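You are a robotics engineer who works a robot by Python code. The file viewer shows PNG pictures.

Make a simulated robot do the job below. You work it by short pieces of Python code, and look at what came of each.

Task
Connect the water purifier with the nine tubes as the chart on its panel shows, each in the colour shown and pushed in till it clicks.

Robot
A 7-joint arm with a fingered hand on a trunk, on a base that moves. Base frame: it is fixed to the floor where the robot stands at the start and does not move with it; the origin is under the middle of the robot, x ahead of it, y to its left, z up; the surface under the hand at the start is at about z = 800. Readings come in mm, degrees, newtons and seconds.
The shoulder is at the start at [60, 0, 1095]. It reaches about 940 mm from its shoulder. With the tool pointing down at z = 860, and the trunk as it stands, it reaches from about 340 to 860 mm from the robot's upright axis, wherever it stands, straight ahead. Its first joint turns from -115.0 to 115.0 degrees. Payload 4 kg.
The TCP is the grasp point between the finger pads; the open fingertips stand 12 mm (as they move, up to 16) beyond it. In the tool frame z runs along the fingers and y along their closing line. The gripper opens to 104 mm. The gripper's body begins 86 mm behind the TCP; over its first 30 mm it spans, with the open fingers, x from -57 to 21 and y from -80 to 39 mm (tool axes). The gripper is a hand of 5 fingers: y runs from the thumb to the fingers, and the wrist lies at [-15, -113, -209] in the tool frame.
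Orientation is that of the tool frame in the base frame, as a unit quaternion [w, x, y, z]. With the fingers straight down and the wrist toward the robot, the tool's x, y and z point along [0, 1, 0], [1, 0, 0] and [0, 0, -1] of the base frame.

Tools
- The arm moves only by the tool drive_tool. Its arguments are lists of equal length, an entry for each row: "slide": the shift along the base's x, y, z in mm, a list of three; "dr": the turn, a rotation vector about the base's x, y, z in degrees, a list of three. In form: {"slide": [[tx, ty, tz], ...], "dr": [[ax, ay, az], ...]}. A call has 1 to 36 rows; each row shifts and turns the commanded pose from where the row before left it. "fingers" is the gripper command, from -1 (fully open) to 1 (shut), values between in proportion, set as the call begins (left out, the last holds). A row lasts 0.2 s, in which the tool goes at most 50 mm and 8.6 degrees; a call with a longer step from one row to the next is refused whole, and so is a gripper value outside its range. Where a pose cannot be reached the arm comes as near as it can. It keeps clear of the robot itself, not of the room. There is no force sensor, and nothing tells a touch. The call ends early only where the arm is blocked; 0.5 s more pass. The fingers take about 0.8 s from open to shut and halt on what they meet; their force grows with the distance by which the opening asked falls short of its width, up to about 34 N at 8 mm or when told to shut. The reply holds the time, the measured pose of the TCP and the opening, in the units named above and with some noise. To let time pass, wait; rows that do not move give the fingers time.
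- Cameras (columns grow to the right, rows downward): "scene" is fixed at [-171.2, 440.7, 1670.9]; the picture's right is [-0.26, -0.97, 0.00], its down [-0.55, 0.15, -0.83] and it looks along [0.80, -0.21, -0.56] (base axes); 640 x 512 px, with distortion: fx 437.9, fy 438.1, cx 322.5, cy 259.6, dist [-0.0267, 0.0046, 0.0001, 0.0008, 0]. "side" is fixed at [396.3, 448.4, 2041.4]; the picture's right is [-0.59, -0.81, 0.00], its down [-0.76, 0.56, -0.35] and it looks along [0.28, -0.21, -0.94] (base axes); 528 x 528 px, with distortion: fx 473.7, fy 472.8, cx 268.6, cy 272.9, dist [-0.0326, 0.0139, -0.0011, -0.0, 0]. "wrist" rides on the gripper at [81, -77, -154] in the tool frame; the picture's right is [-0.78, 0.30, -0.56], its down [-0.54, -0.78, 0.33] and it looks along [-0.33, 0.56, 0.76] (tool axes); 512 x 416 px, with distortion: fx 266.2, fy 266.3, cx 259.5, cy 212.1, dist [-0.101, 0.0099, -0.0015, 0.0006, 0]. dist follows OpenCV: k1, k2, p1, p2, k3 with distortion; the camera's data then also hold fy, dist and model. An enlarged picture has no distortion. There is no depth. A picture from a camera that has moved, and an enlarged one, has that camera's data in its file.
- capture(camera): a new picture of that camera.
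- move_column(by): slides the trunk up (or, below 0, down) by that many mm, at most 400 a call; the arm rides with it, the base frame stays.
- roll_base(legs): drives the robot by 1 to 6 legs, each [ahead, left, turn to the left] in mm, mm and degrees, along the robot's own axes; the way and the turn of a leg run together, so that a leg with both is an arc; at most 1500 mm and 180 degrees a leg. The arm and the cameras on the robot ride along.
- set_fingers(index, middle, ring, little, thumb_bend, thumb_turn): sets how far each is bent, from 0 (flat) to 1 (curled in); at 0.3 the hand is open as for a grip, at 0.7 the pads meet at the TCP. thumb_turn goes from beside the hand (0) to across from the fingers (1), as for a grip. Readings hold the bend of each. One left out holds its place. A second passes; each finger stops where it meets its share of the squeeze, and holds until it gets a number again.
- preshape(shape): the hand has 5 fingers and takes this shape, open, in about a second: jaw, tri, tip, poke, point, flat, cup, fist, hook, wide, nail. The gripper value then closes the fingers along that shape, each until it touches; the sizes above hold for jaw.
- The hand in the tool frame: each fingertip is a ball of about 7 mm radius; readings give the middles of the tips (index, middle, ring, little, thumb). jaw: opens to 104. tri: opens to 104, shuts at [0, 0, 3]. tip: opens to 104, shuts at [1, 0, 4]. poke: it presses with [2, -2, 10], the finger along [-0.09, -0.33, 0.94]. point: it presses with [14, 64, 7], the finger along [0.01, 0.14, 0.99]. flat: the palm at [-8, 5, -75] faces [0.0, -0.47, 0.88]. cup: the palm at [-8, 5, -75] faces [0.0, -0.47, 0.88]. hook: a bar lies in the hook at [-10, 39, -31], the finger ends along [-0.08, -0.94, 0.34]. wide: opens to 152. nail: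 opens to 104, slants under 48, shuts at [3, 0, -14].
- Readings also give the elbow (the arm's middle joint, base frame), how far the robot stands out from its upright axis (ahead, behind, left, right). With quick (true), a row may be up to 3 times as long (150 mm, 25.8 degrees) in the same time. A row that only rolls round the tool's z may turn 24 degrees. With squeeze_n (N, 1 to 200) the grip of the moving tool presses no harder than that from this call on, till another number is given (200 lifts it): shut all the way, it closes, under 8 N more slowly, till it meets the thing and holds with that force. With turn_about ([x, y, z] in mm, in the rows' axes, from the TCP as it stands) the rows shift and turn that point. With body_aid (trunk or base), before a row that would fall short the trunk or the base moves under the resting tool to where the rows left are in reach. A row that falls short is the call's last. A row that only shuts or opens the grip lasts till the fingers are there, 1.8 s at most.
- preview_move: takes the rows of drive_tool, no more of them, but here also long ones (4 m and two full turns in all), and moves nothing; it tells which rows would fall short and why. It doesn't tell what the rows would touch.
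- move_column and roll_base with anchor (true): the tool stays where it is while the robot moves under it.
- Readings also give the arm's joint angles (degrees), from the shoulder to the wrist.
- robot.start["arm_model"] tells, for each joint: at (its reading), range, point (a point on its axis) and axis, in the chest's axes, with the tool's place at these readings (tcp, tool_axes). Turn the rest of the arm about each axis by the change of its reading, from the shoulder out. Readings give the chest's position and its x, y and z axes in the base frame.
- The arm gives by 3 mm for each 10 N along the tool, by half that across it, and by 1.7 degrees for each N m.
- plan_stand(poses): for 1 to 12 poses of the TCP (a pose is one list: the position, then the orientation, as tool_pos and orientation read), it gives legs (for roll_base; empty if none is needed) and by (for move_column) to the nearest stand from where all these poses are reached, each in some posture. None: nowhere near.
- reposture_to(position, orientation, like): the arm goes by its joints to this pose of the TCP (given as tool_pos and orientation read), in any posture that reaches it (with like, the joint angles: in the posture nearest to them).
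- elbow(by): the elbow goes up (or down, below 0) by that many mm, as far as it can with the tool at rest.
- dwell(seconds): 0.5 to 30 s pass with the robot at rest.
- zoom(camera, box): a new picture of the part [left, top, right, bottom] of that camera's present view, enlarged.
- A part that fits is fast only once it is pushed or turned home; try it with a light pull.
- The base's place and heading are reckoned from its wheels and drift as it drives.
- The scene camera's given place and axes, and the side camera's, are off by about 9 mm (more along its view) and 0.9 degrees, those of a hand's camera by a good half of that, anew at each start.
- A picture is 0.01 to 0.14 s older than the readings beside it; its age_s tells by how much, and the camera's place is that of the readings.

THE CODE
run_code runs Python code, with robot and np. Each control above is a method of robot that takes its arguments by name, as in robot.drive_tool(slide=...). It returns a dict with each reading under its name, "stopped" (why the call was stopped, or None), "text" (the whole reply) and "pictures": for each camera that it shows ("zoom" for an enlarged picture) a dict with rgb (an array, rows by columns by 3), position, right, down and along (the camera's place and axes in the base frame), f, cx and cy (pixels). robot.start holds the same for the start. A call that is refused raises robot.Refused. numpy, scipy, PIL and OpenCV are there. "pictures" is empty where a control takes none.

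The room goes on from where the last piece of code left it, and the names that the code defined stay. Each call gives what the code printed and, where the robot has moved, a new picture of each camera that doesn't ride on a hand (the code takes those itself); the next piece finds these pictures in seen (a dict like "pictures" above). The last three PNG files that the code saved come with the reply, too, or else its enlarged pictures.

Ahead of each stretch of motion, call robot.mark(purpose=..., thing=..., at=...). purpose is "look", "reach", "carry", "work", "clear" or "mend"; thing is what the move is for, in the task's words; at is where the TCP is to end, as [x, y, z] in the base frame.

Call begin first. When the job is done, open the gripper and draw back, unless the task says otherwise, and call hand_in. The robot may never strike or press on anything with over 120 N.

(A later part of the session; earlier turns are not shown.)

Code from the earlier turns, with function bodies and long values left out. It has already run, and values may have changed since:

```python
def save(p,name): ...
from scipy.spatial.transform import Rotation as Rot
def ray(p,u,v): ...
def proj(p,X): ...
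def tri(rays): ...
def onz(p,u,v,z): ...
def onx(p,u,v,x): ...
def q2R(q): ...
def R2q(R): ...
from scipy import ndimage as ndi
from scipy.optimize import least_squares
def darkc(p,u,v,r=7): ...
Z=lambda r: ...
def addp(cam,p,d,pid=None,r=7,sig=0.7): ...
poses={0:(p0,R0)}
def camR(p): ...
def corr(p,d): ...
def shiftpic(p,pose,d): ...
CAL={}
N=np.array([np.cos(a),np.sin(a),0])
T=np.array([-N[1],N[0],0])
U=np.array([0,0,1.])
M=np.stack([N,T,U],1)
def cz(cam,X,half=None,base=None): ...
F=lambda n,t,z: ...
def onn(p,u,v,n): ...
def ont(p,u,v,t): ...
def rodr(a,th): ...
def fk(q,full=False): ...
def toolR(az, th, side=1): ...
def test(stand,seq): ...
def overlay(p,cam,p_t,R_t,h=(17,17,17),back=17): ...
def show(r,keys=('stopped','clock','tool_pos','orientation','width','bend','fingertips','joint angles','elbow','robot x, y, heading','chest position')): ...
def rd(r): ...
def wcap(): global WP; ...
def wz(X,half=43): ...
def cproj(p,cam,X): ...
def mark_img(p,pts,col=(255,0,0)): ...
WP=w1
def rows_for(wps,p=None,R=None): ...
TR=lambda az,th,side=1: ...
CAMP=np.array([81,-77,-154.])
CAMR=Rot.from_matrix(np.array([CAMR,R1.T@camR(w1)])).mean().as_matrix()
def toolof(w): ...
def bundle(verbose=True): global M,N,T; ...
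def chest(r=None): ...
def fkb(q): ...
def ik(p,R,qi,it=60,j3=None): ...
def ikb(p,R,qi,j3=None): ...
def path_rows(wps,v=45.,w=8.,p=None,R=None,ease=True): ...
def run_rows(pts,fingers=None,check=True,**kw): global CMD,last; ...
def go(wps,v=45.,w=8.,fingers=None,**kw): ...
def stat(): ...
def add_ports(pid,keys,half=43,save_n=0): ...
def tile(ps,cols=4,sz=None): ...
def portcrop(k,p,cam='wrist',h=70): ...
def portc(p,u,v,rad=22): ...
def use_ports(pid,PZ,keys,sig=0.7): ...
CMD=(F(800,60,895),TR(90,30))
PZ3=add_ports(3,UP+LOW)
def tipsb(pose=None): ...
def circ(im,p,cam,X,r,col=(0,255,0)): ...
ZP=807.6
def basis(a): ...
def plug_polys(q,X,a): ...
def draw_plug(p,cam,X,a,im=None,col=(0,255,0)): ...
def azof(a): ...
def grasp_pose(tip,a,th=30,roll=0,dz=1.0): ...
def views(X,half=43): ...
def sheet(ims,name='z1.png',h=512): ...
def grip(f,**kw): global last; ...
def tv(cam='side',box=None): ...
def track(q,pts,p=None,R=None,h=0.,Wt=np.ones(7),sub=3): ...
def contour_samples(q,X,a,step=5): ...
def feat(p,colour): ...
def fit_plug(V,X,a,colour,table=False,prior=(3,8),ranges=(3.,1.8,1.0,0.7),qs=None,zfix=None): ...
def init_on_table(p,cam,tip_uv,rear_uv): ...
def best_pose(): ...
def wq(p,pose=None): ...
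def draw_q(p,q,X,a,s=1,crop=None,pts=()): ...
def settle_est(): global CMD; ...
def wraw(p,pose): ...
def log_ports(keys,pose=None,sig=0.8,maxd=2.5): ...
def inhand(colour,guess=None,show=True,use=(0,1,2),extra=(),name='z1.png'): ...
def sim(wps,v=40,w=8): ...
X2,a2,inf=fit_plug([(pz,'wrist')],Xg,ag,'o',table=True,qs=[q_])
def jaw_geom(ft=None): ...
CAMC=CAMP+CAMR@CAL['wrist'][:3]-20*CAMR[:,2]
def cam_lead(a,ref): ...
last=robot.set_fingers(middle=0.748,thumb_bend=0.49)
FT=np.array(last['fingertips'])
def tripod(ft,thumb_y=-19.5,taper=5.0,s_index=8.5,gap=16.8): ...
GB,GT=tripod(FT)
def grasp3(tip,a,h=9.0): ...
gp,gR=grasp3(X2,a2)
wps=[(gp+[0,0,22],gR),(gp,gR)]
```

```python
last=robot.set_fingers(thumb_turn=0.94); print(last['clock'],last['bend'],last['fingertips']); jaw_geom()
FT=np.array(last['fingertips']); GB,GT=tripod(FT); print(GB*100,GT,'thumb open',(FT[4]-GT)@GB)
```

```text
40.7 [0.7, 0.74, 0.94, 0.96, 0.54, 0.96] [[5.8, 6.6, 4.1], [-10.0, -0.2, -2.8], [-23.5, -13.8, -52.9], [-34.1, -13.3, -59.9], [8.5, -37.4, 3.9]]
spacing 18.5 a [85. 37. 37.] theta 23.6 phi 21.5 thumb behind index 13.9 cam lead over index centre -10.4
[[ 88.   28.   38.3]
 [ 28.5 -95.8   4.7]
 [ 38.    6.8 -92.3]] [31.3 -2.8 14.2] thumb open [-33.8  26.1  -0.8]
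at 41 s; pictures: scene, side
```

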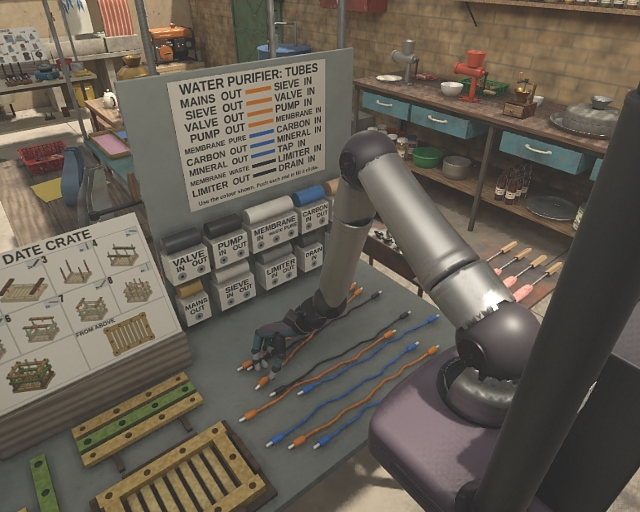

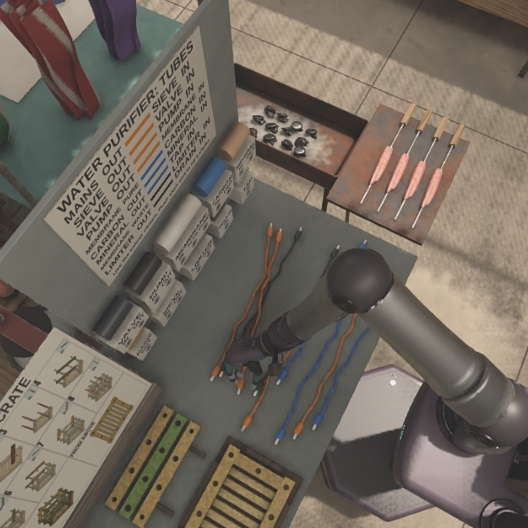

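```python
gp,gR=grasp3(X2,a2,h=9.0)
go([(gp+[0,0,20],gR),(gp,gR)],v=20,squeeze_n=25); stat(); print(last['fingertips'])
def look(X,name='z2.png',half=28):
    sheet([wz(X,50)['rgb'],cz('scene',X,half)['rgb'],cz('side',X,half)['rgb']],name,h=500)
look(X2-25*a2)
```

```text
t 42.4 cmd [693.6 138.7 810.3] read [692.7 138.4 810.6] cam [693.7 138.6 811.2] dR read/cam [ 0.2 -0.2  0.3] [ 0.1 -0.3  0. ]
 w 28.3 tips [5.8, 6.6, 4.1] [9.3, -35.8, 2.7] q [3.9, 70.5, 3.3, 95.3, -77.2, -37.2, 51.3]
[[5.8, 6.6, 4.1], [-10.0, -0.2, -2.8], [-23.5, -13.8, -52.9], [-34.1, -13.3, -59.9], [9.3, -35.8, 2.7]]
at 42 s; pictures: scene, side, z2.png
```

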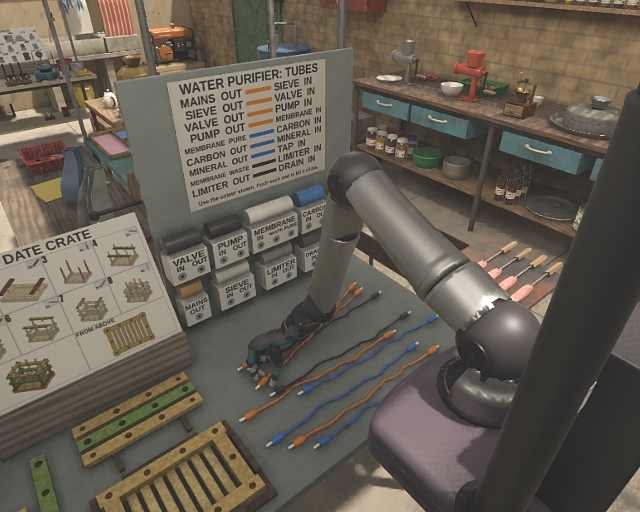

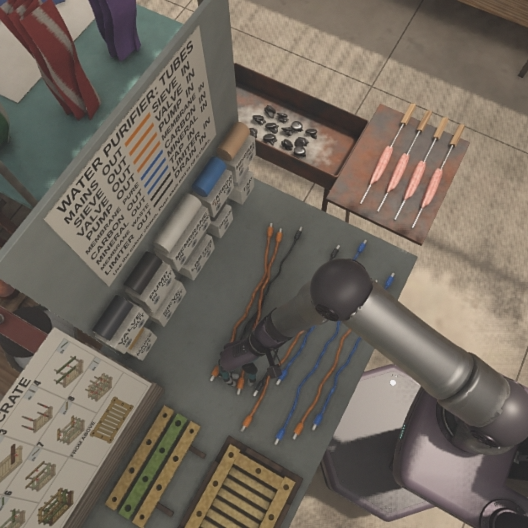

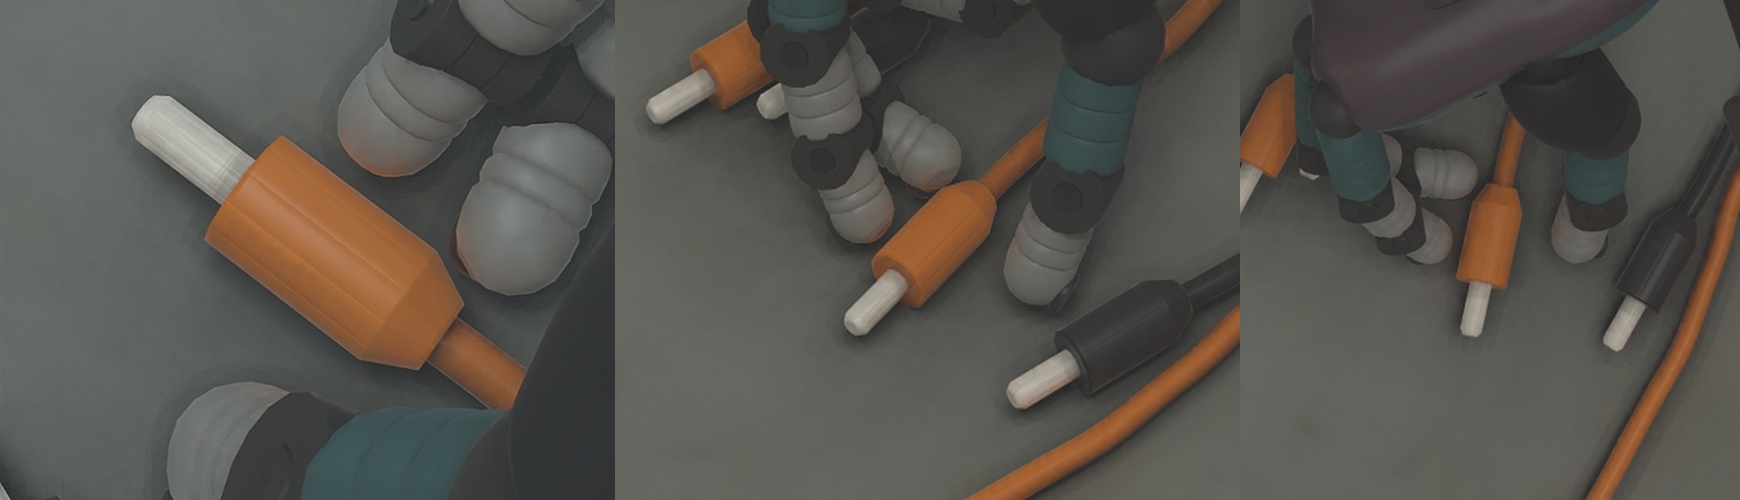

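```python
last=robot.set_fingers(thumb_bend=0.8); print(last['clock'],last['bend'],last['fingertips'],last['width'])
look(X2-25*a2)
robot.mark(purpose='carry',thing='orange tube, first end to SIEVE IN',at=[float(v) for v in F(905,84,877)])
go([(CMD[0]+[0,0,40],CMD[1])],v=15); stat(); print(last['fingertips'])
def inhand(colour,guess=None,show=True,use=(0,1,2),extra=(),name='z1.png',ranges=(3.,1.8,1.0,0.7),prior=(3,8)):
    pt,Rt=best_pose(); tt,at=guess
    X=pt+Rt@tt; a=Rt@at
    Vs=views(X-18*a); qs=[wq(Vs[0][0],(pt,Rt)),corr(Vs[1][0],CAL['scene']),corr(Vs[2][0],CAL['side'])]
    Xh,ah,inf=fit_plug([Vs[i] for i in use],X,a,colour,qs=[qs[i] for i in use],ranges=ranges,prior=prior)
    tt=Rt.T@(Xh-pt); at=Rt.T@ah; ft=np.array(last['fingertips'])
    up=GB[:,2]-at*(at@GB[:,2]); up/=np.linalg.norm(up); Bm=np.stack([at,np.cross(up,at),up],1)
    print('tip',Xh@M,'az %.1f pitch %.1f'%(azof(ah),np.degrees(np.arcsin(ah[2]))),'| tool tip',tt,'axis',at*100,'cam lead over sleeve front %.1f'%cam_lead(at,tt-15.1*at),inf)
    print('   index',(ft[0]-tt)@Bm,'middle',(ft[1]-tt)@Bm,'thumb',(ft[4]-tt)@Bm)
    if show: sheet([draw_q(Vs[0][0],qs[0],Xh,ah,pts=extra)]+[draw_q(Vs[i][0],qs[i],Xh,ah,3,(Xh-18*ah,100),pts=extra) for i in (1,2)],name,h=500)
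    return (tt,at),(Xh,ah),Vs,qs
IH,_,_,_=inhand('o',(GT-GB[:,1]*6+1.5*-GB[:,2],GB[:,0]),ranges=(5,3,1.8,1,.7))
```

```text
43.6 [0.69, 0.75, 0.94, 0.96, 0.64, 0.95] [[6.6, 7.5, 4.0], [-9.1, -3.1, -4.5], [-23.5, -13.8, -52.9], [-34.1, -13.3, -59.9], [12.7, -15.8, 2.4]] 10.4
t 45.4 cmd [693.6 138.7 850.3] read [693.4 140.1 849. ] cam [694.4 138.6 850.2] dR read/cam [ 0.2 -0.3  0.2] [ 0.2 -0.3 -0. ]
 w 10.4 tips [6.6, 7.5, 4.0] [12.7, -15.8, 2.4] q [3.7, 64.4, 3.3, 99.0, -79.6, -36.8, 55.0]
[[6.6, 7.5, 4.0], [-11.2, -3.6, -5.2], [-23.5, -13.8, -52.9], [-34.1, -13.3, -59.9], [12.7, -15.8, 2.4]]
tip [683.7 171.8 843.5] az 96.1 pitch -5.8 | tool tip [27.6  9.4 18.8] axis [76.5 45.9 45.2] cam lead over sleeve front -48.0 [(100, 136), (42, 58), (51, 58)]
   index [-23.7  -9.8   3.1] middle [-46.5  -9.2   1.9] thumb [-30.4  13.3   5.2]
at 45 s; pictures: scene, side, z2.png, z1.png
```

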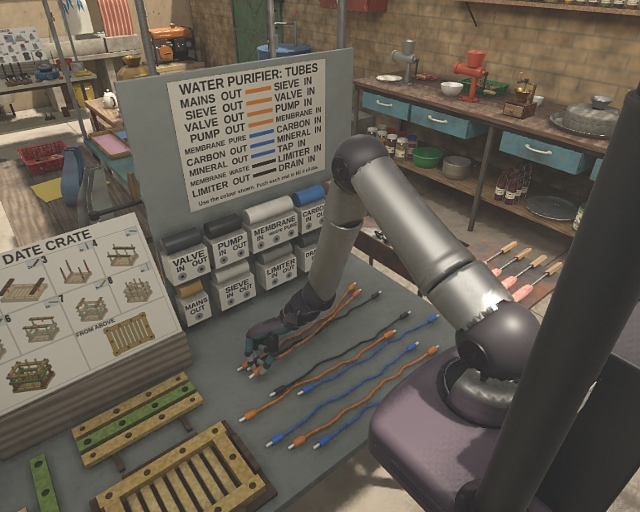

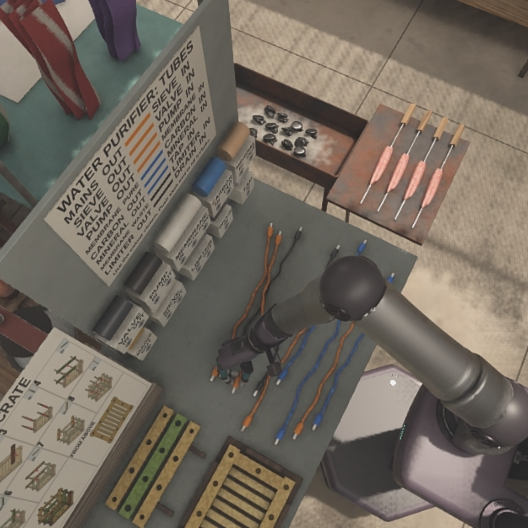

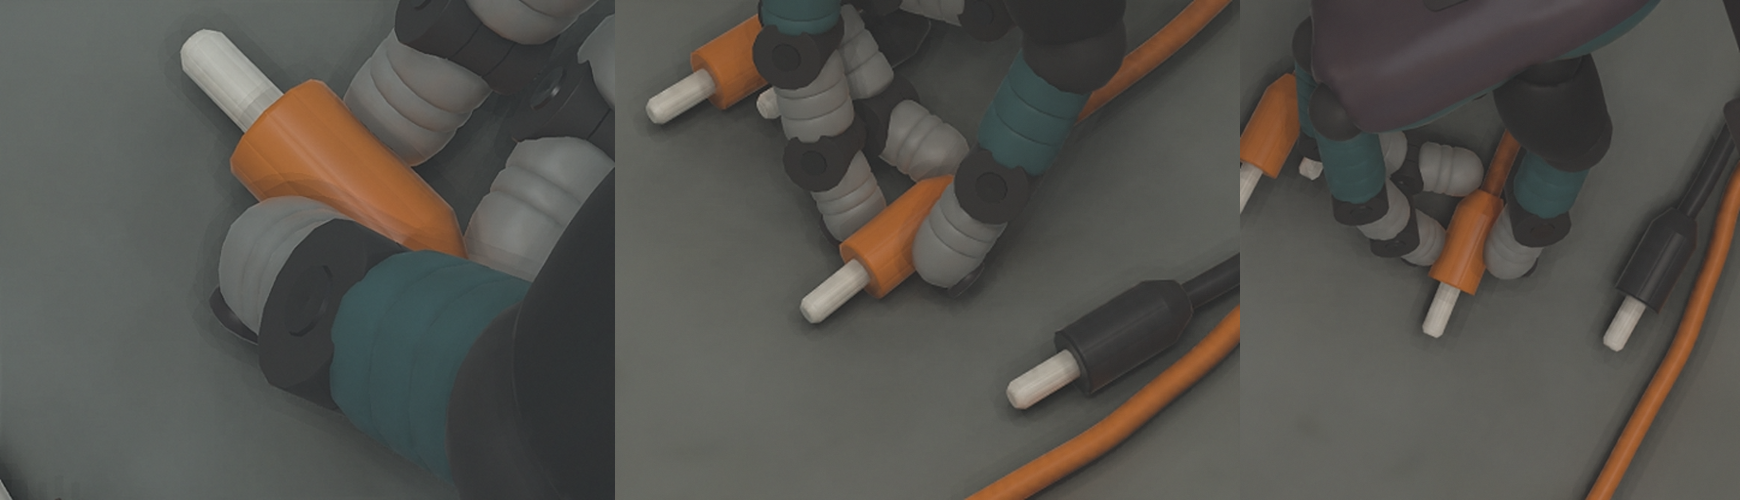

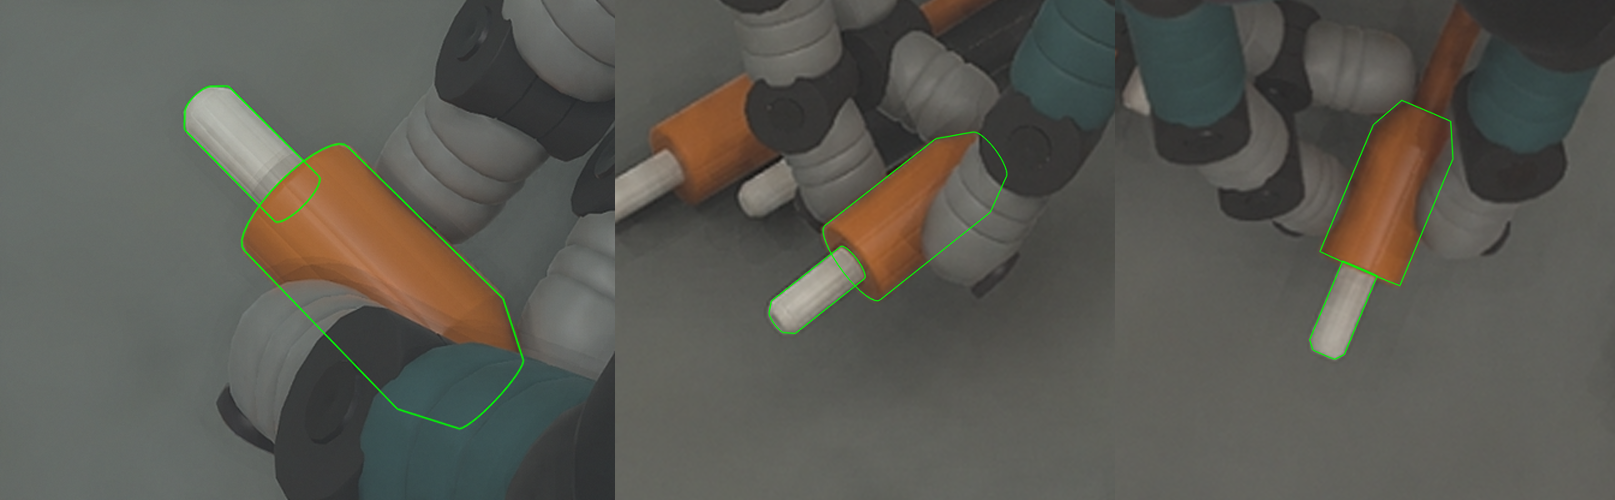

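```python
last=robot.dwell(seconds=2); stat(); print(last['fingertips'])
IH2,_,_,_=inhand('o',IH)
A=tv('side');B=tv('scene',[215,270,400,418]); sheet([A['rgb'],B['rgb']],'z2.png',h=640)
```

```text
t 47.4 cmd [693.6 138.7 850.3] read [693.4 140.2 849. ] cam [694.4 138.6 850.3] dR read/cam [ 0.2 -0.3  0.2] [ 0.2 -0.3 -0. ]
 w 10.4 tips [6.6, 7.5, 4.0] [12.7, -15.8, 2.4] q [3.7, 64.4, 3.3, 99.0, -79.6, -36.9, 55.1]
[[6.6, 7.5, 4.0], [-11.2, -3.6, -5.2], [-23.5, -13.8, -52.9], [-34.1, -13.3, -59.9], [12.7, -15.8, 2.4]]
tip [683.6 171.7 843.5] az 96.0 pitch -6.1 | tool tip [27.6  9.4 18.9] axis [76.2 46.  45.6] cam lead over sleeve front -49.0 [(100, 136), (42, 58), (50, 58)]
   index [-23.7  -9.8   3.1] middle [-46.5  -9.3   1.8] thumb [-30.4  13.3   5.1]
at 47 s; pictures: scene, side, z1.png, z2.png
```

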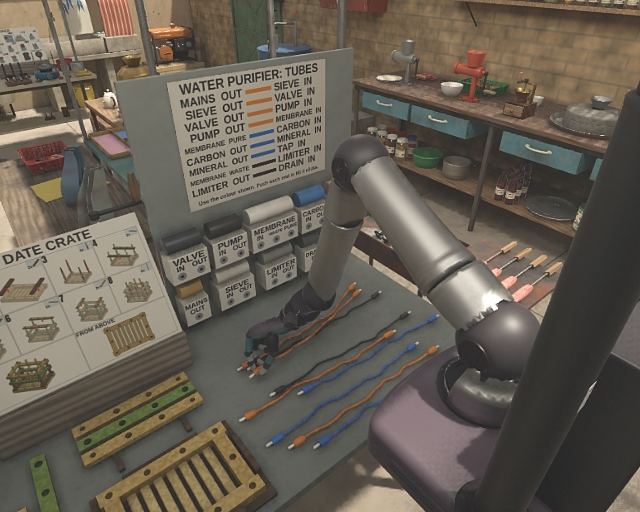

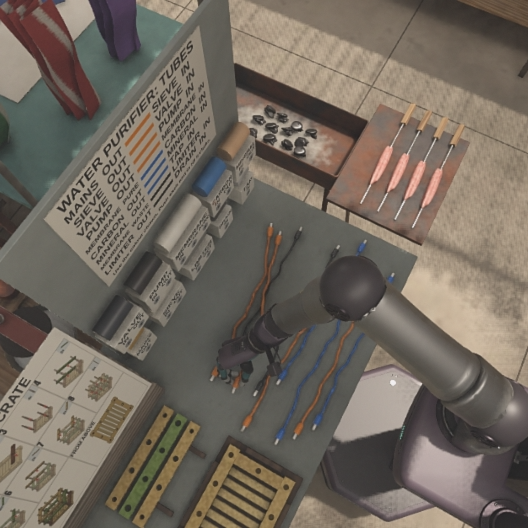

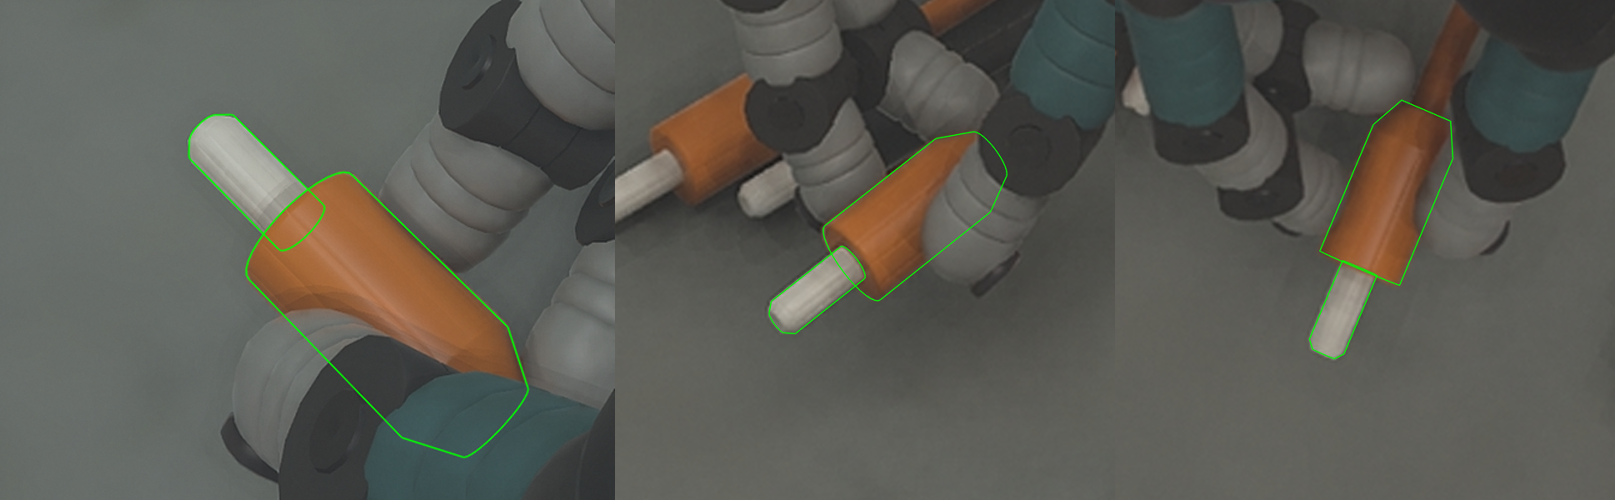

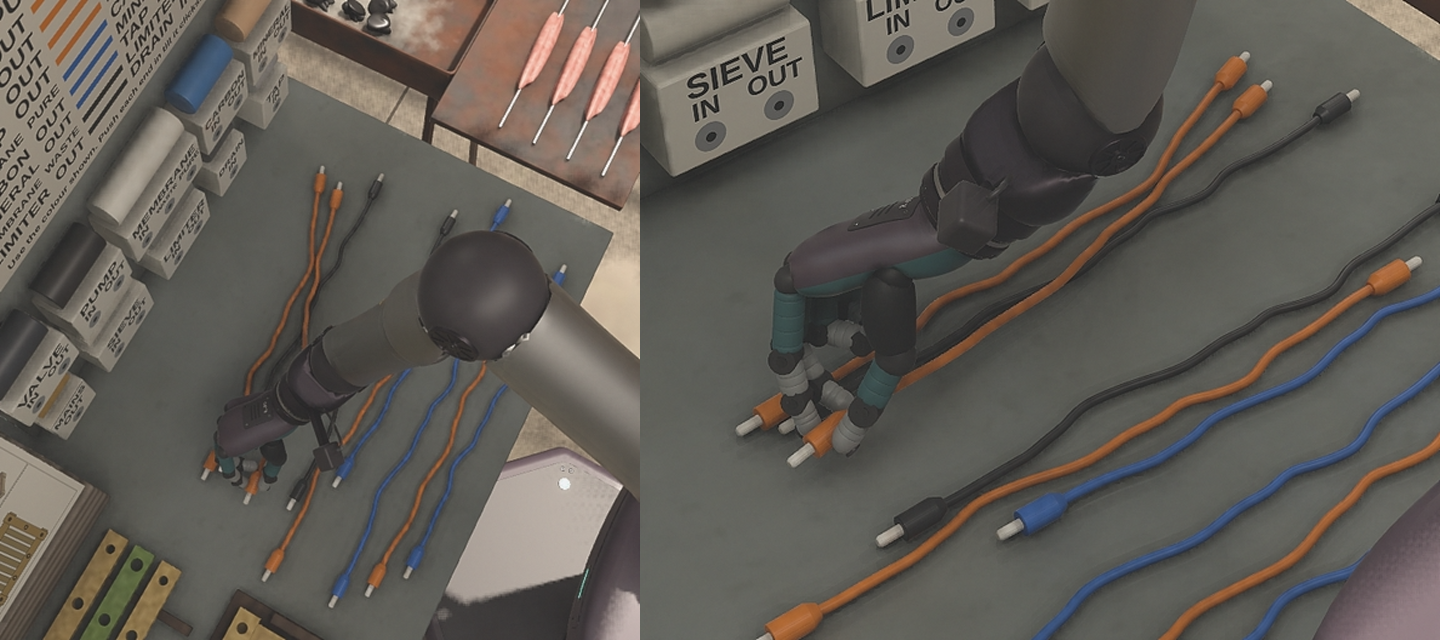

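```python
def plug_pose_cmd(IH,tip,az=0,pitch=0,roll=0):
    """tool pose that puts the held plug's tip at tip with given direction"""
    tt,at=IH; up=GB[:,2]-at*(at@GB[:,2]); up/=np.linalg.norm(up); Bm=np.stack([at,np.cross(up,at),up],1)
    Rw=M@Rot.from_euler('ZYX',[az,-pitch,roll],degrees=True).as_matrix()
    R=Rw@Bm.T; return np.array(tip)-R@tt,R
IH=IH2; settle_est()
wps=[plug_pose_cmd(IH,F(740,160,875),az=66,pitch=-3)]; sim(wps,20,5)
go(wps,v=20,w=5); stat(); print(last['fingertips'])
IH2,_,_,_=inhand('o',IH)
A=tv('side');B=tv('scene',[215,270,400,418]); sheet([A['rgb'],B['rgb']],'z2.png',h=640)
```

```text
end q [ -1.  60.   2. 106. -38. -35.  45.] min|J6| 34.0 margin [108.  78. 143.  46.  87.  79. 117.] maxstep 6.0
t 49.7 cmd [732.4 126.4 879.5] read [731.3 126.5 879.7] cam [732.8 125.9 880.4] dR read/cam [-0.3 -0.1  0.3] [-0.2 -0.   0.1]
 w 10.4 tips [6.6, 7.5, 4.0] [12.7, -15.8, 2.4] q [0.1, 59.3, 2.6, 106.8, -37.7, -34.6, 44.2]
[[6.6, 7.5, 4.0], [-11.2, -3.6, -5.2], [-23.5, -13.8, -52.9], [-34.1, -13.3, -59.9], [12.7, -15.8, 2.4]]
tip [739.3 159.9 875.6] az 66.5 pitch -3.5 | tool tip [27.8  9.  18.5] axis [76.2 45.3 46.3] cam lead over sleeve front -49.4 [(100, 136), (40, 59), (44, 58)]
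   index [-23.6 -10.1   2.6] middle [-46.4  -9.4   1.1] thumb [-30.2  13.1   4.5]
at 50 s; pictures: scene, side, z1.png, z2.png
```

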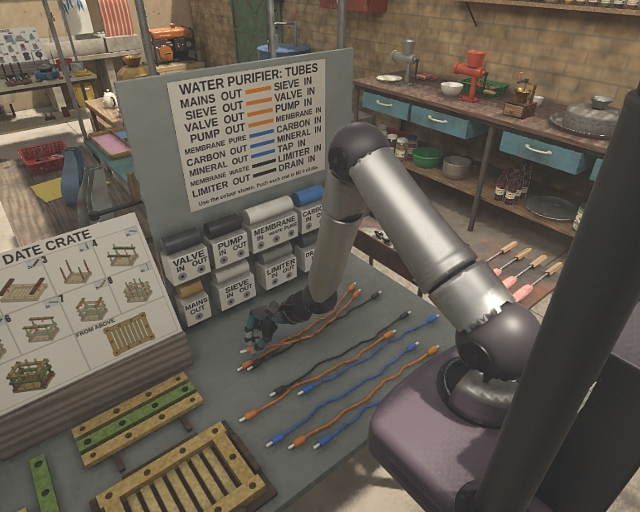

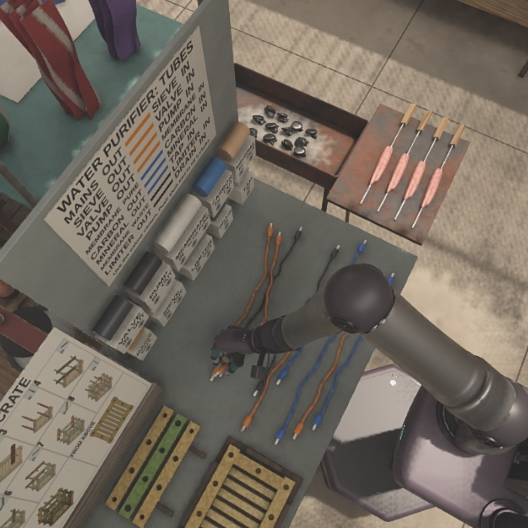

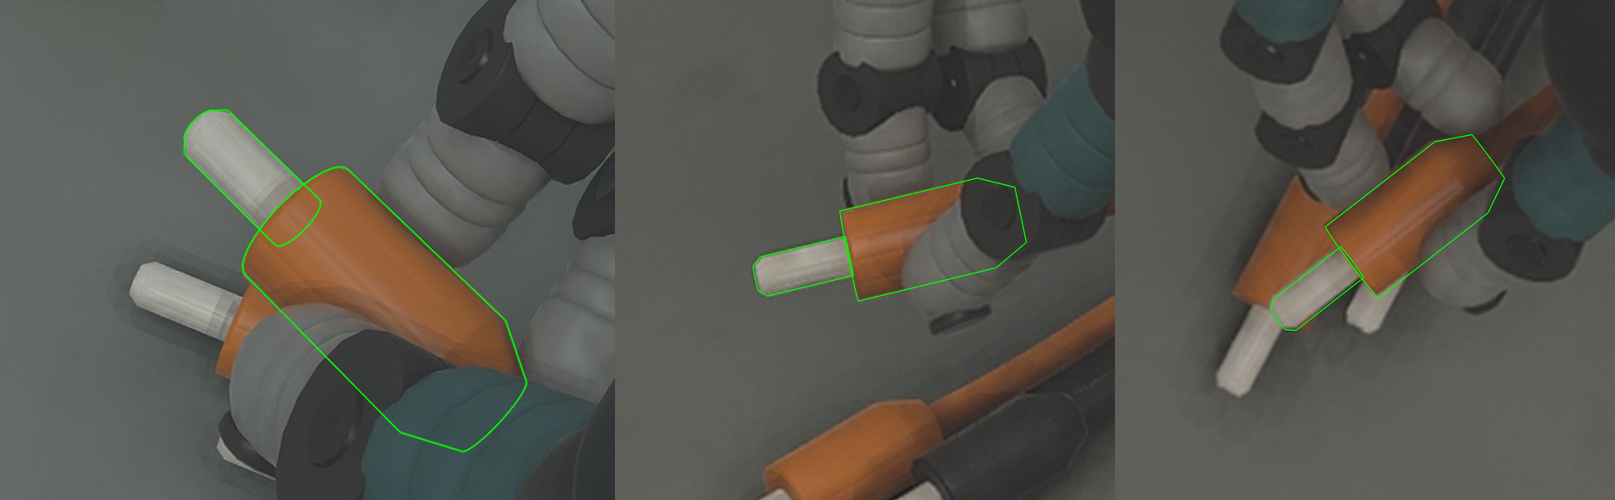

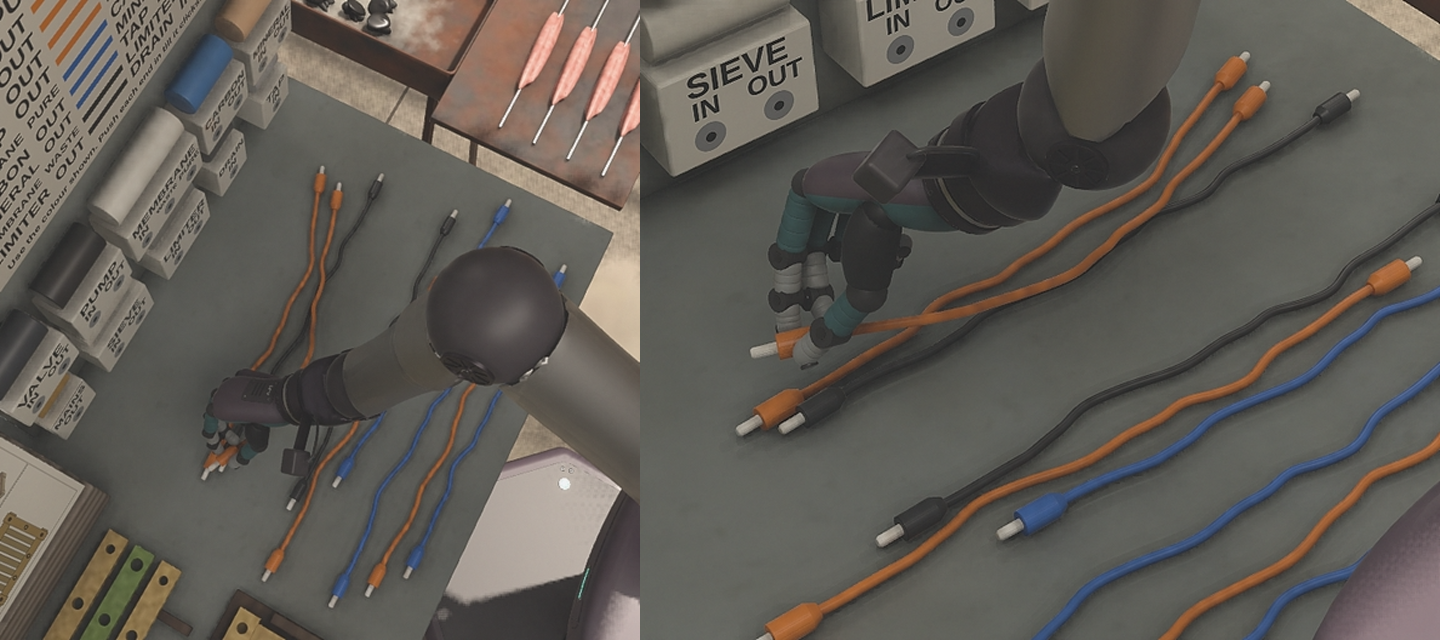

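```python
IH=IH2; settle_est(); PSIG=[.8,.8,.8,.12,.12,.12]; bundle(False); print(CAL['g'],CAL['wrist'],CAL['P']['NO']@M)
def hand_pts(p,R):
    d=dict(cam=CAMC,wrist=[-15,-113,-209],thumbbase=[10,-45,-80],flange=[-18,-60,-116],knuckle=[8,33,-67])
    return {k:((p+R@np.array(v,float))@M).round() for k,v in d.items()}
P_=CAL['P']['NO']; print(hand_pts(*plug_pose_cmd(IH,P_+15*N)))
robot.mark(purpose='carry',thing='orange tube, first end to MAINS OUT',at=[float(v) for v in plug_pose_cmd(IH,P_+15*N)[0]])
wps=[plug_pose_cmd(IH,F(815,180,877),az=28,pitch=-1),plug_pose_cmd(IH,P_-45*N),plug_pose_cmd(IH,P_-15*N)]; sim(wps,25,6)
go(wps,v=25,w=6); stat(); print(last['fingertips'])
IH2,PW,Vs,qs=inhand('o',IH,extra=[P_])
A=tv('side');B=tv('scene',[160,240,400,432]); sheet([A['rgb'],B['rgb'],WP['rgb']],'z2.png',h=560)
```

```text
[  25.2  919.  1015.1  875.   808.3] [ 1.8 -1.2  3.   0.1  0.3 -0.3] [919.  177.3 875. ]
{'cam': array([ 849.,  260., 1057.]), 'wrist': array([ 741.,  235., 1042.]), 'thumbbase': array([850., 204., 948.]), 'flange': array([806., 200., 964.]), 'knuckle': array([890., 135., 943.])}
end q [-36.  73. -16.  72. 110. -32. -15.] min|J6| 19.0 margin [ 67.  77. 121.  45.  54.  80. 129.] maxstep 20.0
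t 53.2 cmd [870.1 170.4 877.2] read [870.2 171.3 875.3] cam [871.5 171.7 875.6] dR read/cam [ 0.  -0.   0.1] [-0.2 -0.  -0.1]
 w 9.7 tips [6.6, 7.5, 4.0] [12.7, -15.8, 2.4] q [-36.0, 72.9, -15.8, 72.7, 109.9, -32.3, -14.4]
[[6.6, 7.5, 4.0], [-11.4, -4.0, -5.3], [-23.5, -13.8, -52.9], [-34.1, -13.3, -59.9], [12.7, -15.8, 2.4]]
tip [903.7 179.2 874.7] az 0.0 pitch -2.8 | tool tip [28.1  7.6 17.6] axis [73.8 44.7 50.5] cam lead over sleeve front -57.1 [(96, 135), (10, 44), (38, 55)]
   index [-22.8 -11.3   0.6] middle [-46.  -10.3  -2. ] thumb [-29.6  11.8   2.3]
at 53 s; pictures: scene, side, z1.png, z2.png
```

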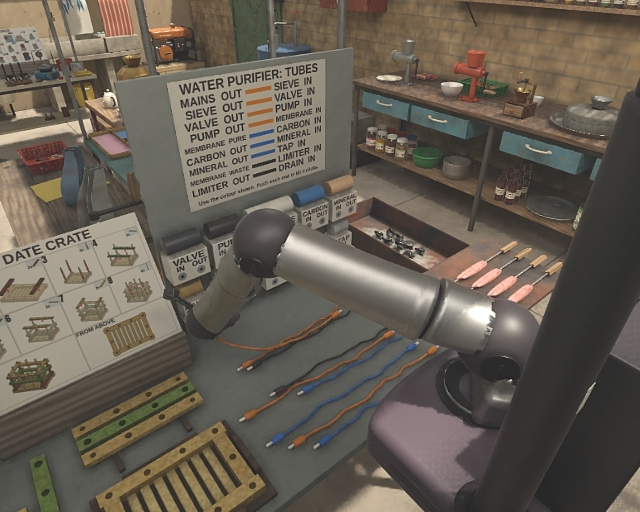

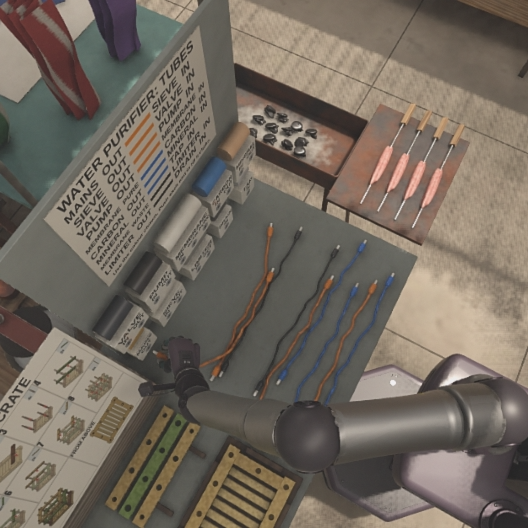

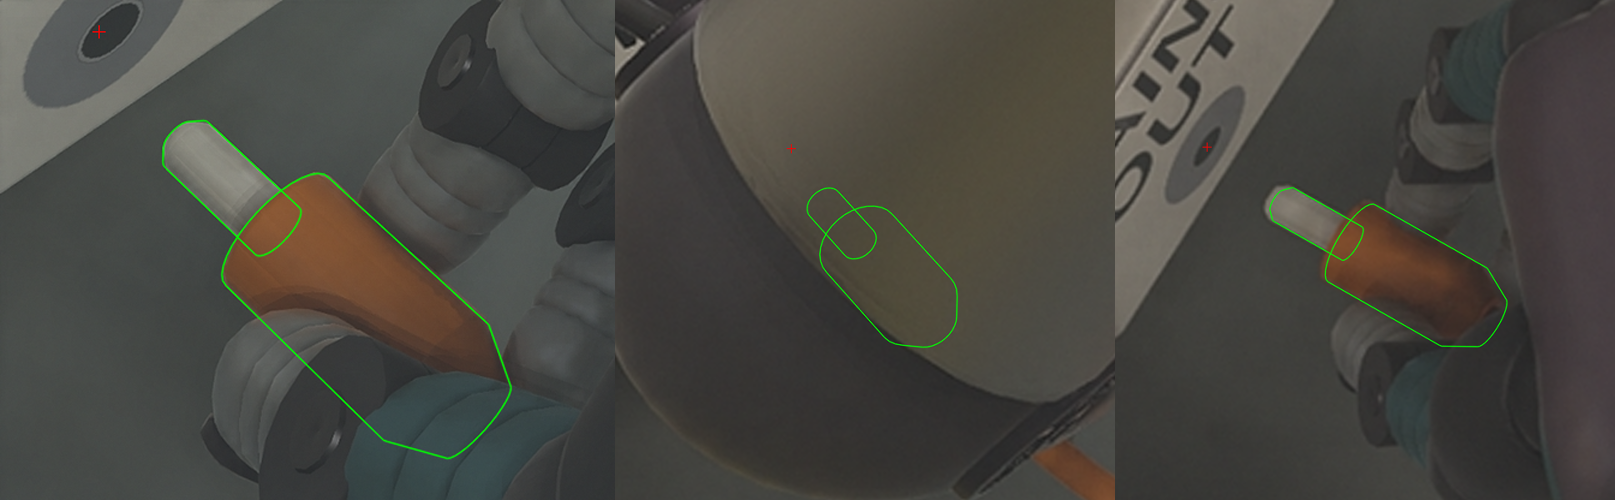

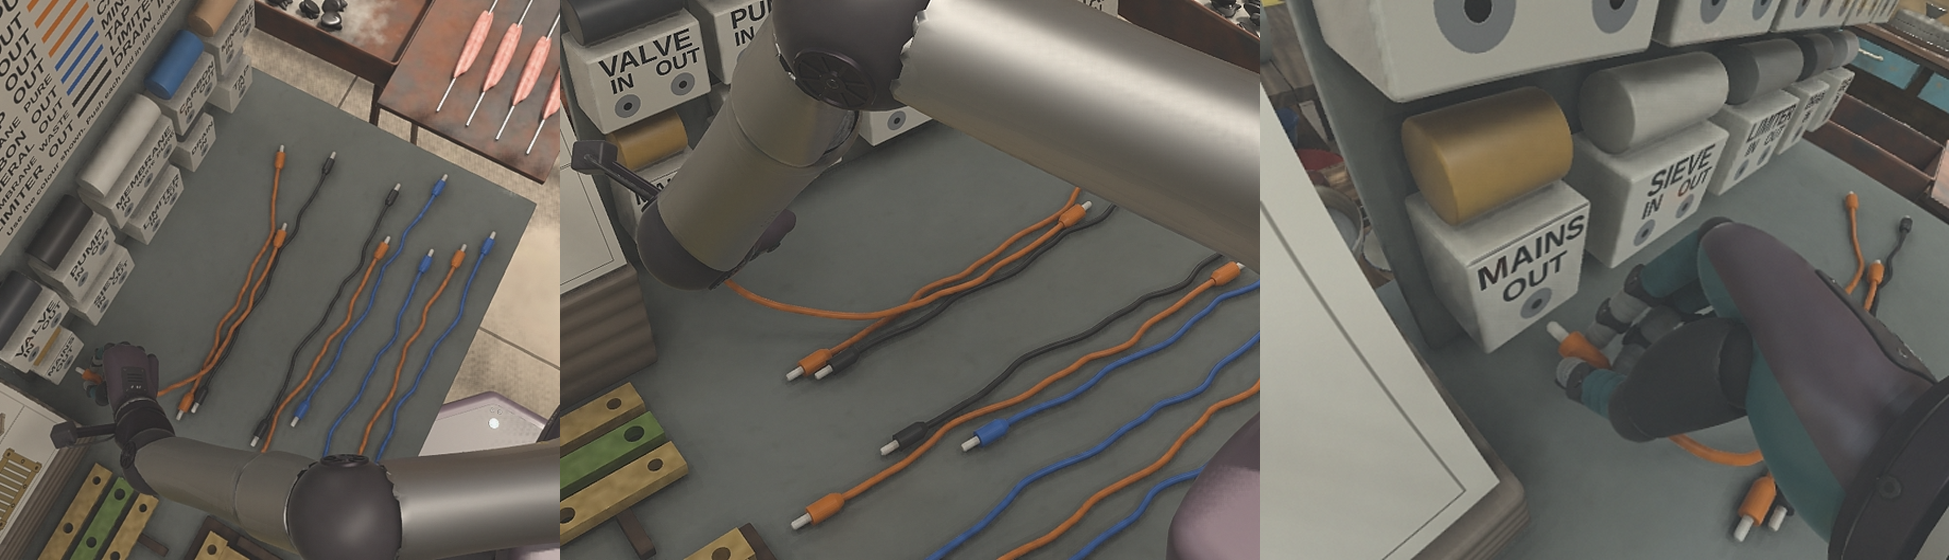

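```python
def fit2(Vq,X,a,colour,sp=1.0,sa=2.0,ranges=(2.5,1.5,0.9,0.6),table=False,wimg=0.35,ref=22,smax=None):
    """Vq: list of (pic,cam model). nuisance edge offset per view."""
    X0=np.array(X,float); a0=np.array(a,float); e1,e2=basis(a0); nv=len(Vq)
    def pose(x):
        aa=a0+np.radians(x[3])*e1+np.radians(x[4])*e2; aa/=np.linalg.norm(aa)
        return X0-ref*a0+x[:3]+ref*aa,aa
    x=np.zeros(5+nv)
    for ri,rg in enumerate(ranges):
        Xc,ac=pose(x); ms=[]; info=[]
        for p,q in Vq:
            sc=q['f']/((Xc-q['position'])@q['along']); Lp=max(rg*sc,2.5); ts=np.arange(-Lp,Lp+.01,.5); fs=feat(p,colour); m=[]
            cs=contour_samples(q,Xc,ac)
            if smax is not None: cs=[c for c in cs if c[0]==1]
            for k,pt,nn in cs:
                if not(3<pt[0]<p['rgb'].shape[1]-3 and 3<pt[1]<p['rgb'].shape[0]-3): continue
                pp=pt+np.outer(ts,nn)
                g=(ndi.map_coordinates(fs[k],(pp-nn)[:,::-1].T,order=1,mode='nearest')-ndi.map_coordinates(fs[k],(pp+nn)[:,::-1].T,order=1,mode='nearest'))
                j=np.argmax(g*np.exp(-.25*(ts/Lp)**2))
                if g[j]>6 and 0<j<len(ts)-1: m.append((k,pp[j],nn,min(g[j]/15,1)))
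            info.append((len(m),len(cs)))
            if len(m)<0.33*len(cs): m=[]
            ms.append((q,(np.array([z[0] for z in m]),np.array([z[1] for z in m]),np.array([z[2] for z in m]),np.array([z[3] for z in m])) if m else None,sc))
        c=max(1.,2*rg)
        def res(xx):
            Xc,ac=pose(xx); r=[]
            for i,(q,m,sc) in enumerate(ms):
                if m is None: continue
                K,Pm,Nn,w=m; hs=plug_polys(q,Xc,ac)
                sup=np.where(K==0,(Nn@hs[0].T.astype(float)).max(1),(Nn@hs[1].T.astype(float)).max(1))
                e=(sup+xx[5+i]*sc-(Nn*Pm).sum(1))/max(0.6,0.13*sc)
                r+=list(wimg*w*np.sign(e)*c*np.sqrt(np.log1p((e/c)**2)))
            r+=list(xx[:3]/sp)+list(xx[3:5]/sa)+list(xx[5:]/0.2)
            if table: r+=[((Xc-25*ac)[2]-ZP)/0.2,np.degrees(ac[2])/0.5]
            return np.array(r)
        s=least_squares(res,x,jac=lambda z: np.stack([(res(z+0.03*e)-res(z-0.03*e))/0.06 for e in np.eye(len(z))],1),max_nfev=12); x=s.x
    return (*pose(x),info)
def reg_port(p,q,P,maxd=3.0):
    """shift camera sideways so that port P projects onto its measured centre"""
    u,v=proj(q,P); dep=(P-q['position'])@q['along']; sc=q['f']/dep
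    if not(8<u<p['rgb'].shape[1]-8 and 8<v<p['rgb'].shape[0]-8): return q,None
    g=ndi.gaussian_filter(p['rgb'].astype(float).mean(2),0.6)
    th=np.linspace(0,2*np.pi,48,endpoint=False); ring=np.outer(np.cos(th),T)+np.outer(np.sin(th),U)
    def samp(r,d): 
        uv=proj(q,P+r*ring)+d; return np.log(ndi.map_coordinates(g,uv[:,::-1].T,order=1,mode='nearest')+10)
    eps=max(0.5,1.6/sc)
    def score(d): return np.clip(samp(RH+eps,d)-samp(RH-eps,d),-.1,.4).mean()+np.clip(samp(RG+eps,d)-samp(RG-eps,d),-.1,.25).mean()
    best=np.zeros(2)
    for st,n in ((maxd*sc/8,8),(maxd*sc/32,4),(maxd*sc/128,4)):
        c=[best+np.array([i,j])*st for i in range(-n,n+1) for j in range(-n,n+1)]; s=[score(d) for d in c]; best=c[int(np.argmax(s))]; sb=max(s)
    if sb<0.2: return q,None
    q=dict(q); sh=-(best[0]*q['right']+best[1]*q['down'])/sc; q['position']=q['position']+sh
    return q,(sh@M,sb)
# size of the hole and of the grey ring
p=dict(PZ3)['SI']; q=shiftpic(corr(p,CAL['wrist']),poses[3],CAL['dp'][3]); u,v=proj(q,CAL['P']['SI']); b=portc(p,u,v,24); sc=q['f']/((CAL['P']['SI']-q['position'])@q['along'])
g=p['rgb'].astype(float).mean(2); th=np.linspace(0,2*np.pi,48,endpoint=False); ring=np.outer(np.cos(th),T)+np.outer(np.sin(th),U)
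print([(r,int(ndi.map_coordinates(g,(proj(q,CAL['P']['SI']+r*ring)+b[1]-[u,v])[:,::-1].T,order=1).mean())) for r in np.r_[2.5:5:.25,10:12.5:.25].tolist()])
```

```text
[(2.5, 50), (2.75, 50), (3.0, 50), (3.25, 50), (3.5, 49), (3.75, 76), (4.0, 105), (4.25, 100), (4.5, 91), (4.75, 96), (10.0, 97), (10.25, 97), (10.5, 98), (10.75, 106), (11.0, 114), (11.25, 120), (11.5, 129), (11.75, 135), (12.0, 136), (12.25, 136)]
at 53 s; pictures: none, as the robot has not moved
```

```python
RH,RG=3.75,11.1
def align_measure(port,colour,IH,name='z1.png',cams=('wrist','side','scene'),sp=1.0,sa=2.5,smax=None,ranges=(2.5,1.5,0.9,0.6)):
    P_=CAL['P'][port]; pt,Rt=best_pose(); X=pt+Rt@IH[0]; a=Rt@IH[1]; c=(P_+X-40*a)/2; Vq=[]; ims=[]; allv=[]
    for cam in cams:
        if cam=='wrist': p=wz(c,50); q=wq(p,(pt,Rt))
        else: p=cz(cam,c); q=corr(p,CAL[cam])
        q2,inf=reg_port(p,q,P_); print(cam,'port',inf if inf is None else (inf[0],round(inf[1],2)),end=' | ')
        allv.append((cam,p,q2))
        if inf is not None or cam=='wrist': Vq.append((p,q2))
    Xh,ah,inf=fit2(Vq,X,a,colour,sp,sa,smax=smax,ranges=ranges)
    print('\n tip-port (n,t,z)',(Xh-P_)@M,'az %.1f pitch %.1f'%(azof(ah),np.degrees(np.arcsin(ah[2]))),'predicted',(X-P_)@M,inf)
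    sheet([draw_q(p,q,Xh,ah,pts=[P_]) if cam=='wrist' else draw_q(p,q,Xh,ah,3,(c,100),pts=[P_]) for cam,p,q in allv],name,h=500)
    return (Rt.T@(Xh-pt),Rt.T@ah),(Xh,ah),(pt,Rt)
IHa,PW,TP=align_measure('NO','o',IH,cams=('wrist','side')); print(IHa[0],IHa[1]*100,IH[0],IH[1]*100)
```

```text
wrist port (array([ 0.7,  1. , -0.4]), np.float64(0.57)) | side port (array([-0.1,  0.1, -0. ]), np.float64(0.4)) | 
 tip-port (n,t,z) [-13.7   2.   -2.7] az 0.4 pitch -1.8 predicted [-14.5   0.7  -1.2] [(91, 129), (44, 55)]
[28.3  8.1 20.5] [75.  44.4 49.1] [27.8  9.  18.5] [76.2 45.3 46.3]
at 53 s; pictures: z1.png
```

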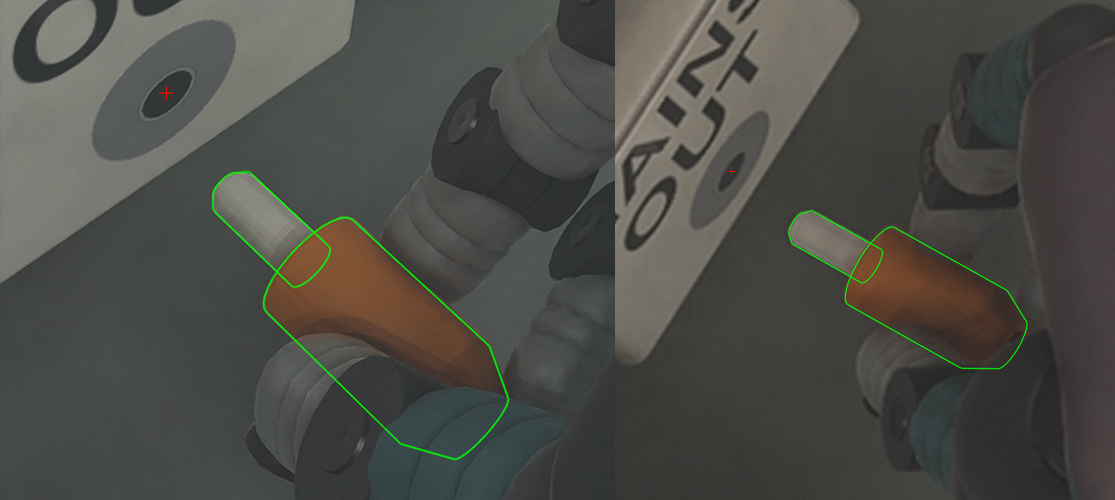

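```python
def correct_to(PW,TP,target,az=0,pitch=0):
    """tool pose moving the measured plug (world pose PW at tool pose TP) to target"""
    Xh,ah=PW; pt,Rt=TP; at=M@Rot.from_euler('ZY',[az,-pitch],degrees=True).apply([1,0,0])
    ax=np.cross(ah,at); dR=Rot.from_rotvec(ax/ (np.linalg.norm(ax)+1e-12)*np.arcsin(min(1,np.linalg.norm(ax)))).as_matrix()
    return target+dR@(pt-Xh),dR@Rt
P_=CAL['P']['NO']; CMD=TP
robot.mark(purpose='work',thing='orange tube into MAINS OUT',at=[float(v) for v in correct_to(PW,TP,P_+15*N)[0]])
run_rows([correct_to(PW,TP,P_-7*N),correct_to(PW,TP,P_-2*N)]); stat()
IHa,PW,TP=align_measure('NO','o',IHa,cams=('wrist','side'))
```

```text
t 54.2 cmd [882.1 169.3 877.7] read [881.2 167.6 877.6] cam [880.9 168.5 877.3] dR read/cam [-0.1 -0.1  0.1] [ 0.   0.1 -0.1]
 w 9.7 tips [6.6, 7.5, 4.0] [12.7, -15.8, 2.4] q [-36.6, 74.1, -17.8, 71.1, 110.2, -31.8, -12.9]
wrist port (array([1.3, 0.8, 0. ]), np.float64(0.48)) | side port (array([-0.1,  0. , -0. ]), np.float64(0.33)) | 
 tip-port (n,t,z) [-2.4 -0.8  0.6] az -0.1 pitch -0.3 predicted [-2.7 -0.8 -0.2] [(89, 128), (45, 56)]
at 54 s; pictures: scene, side, z1.png
```

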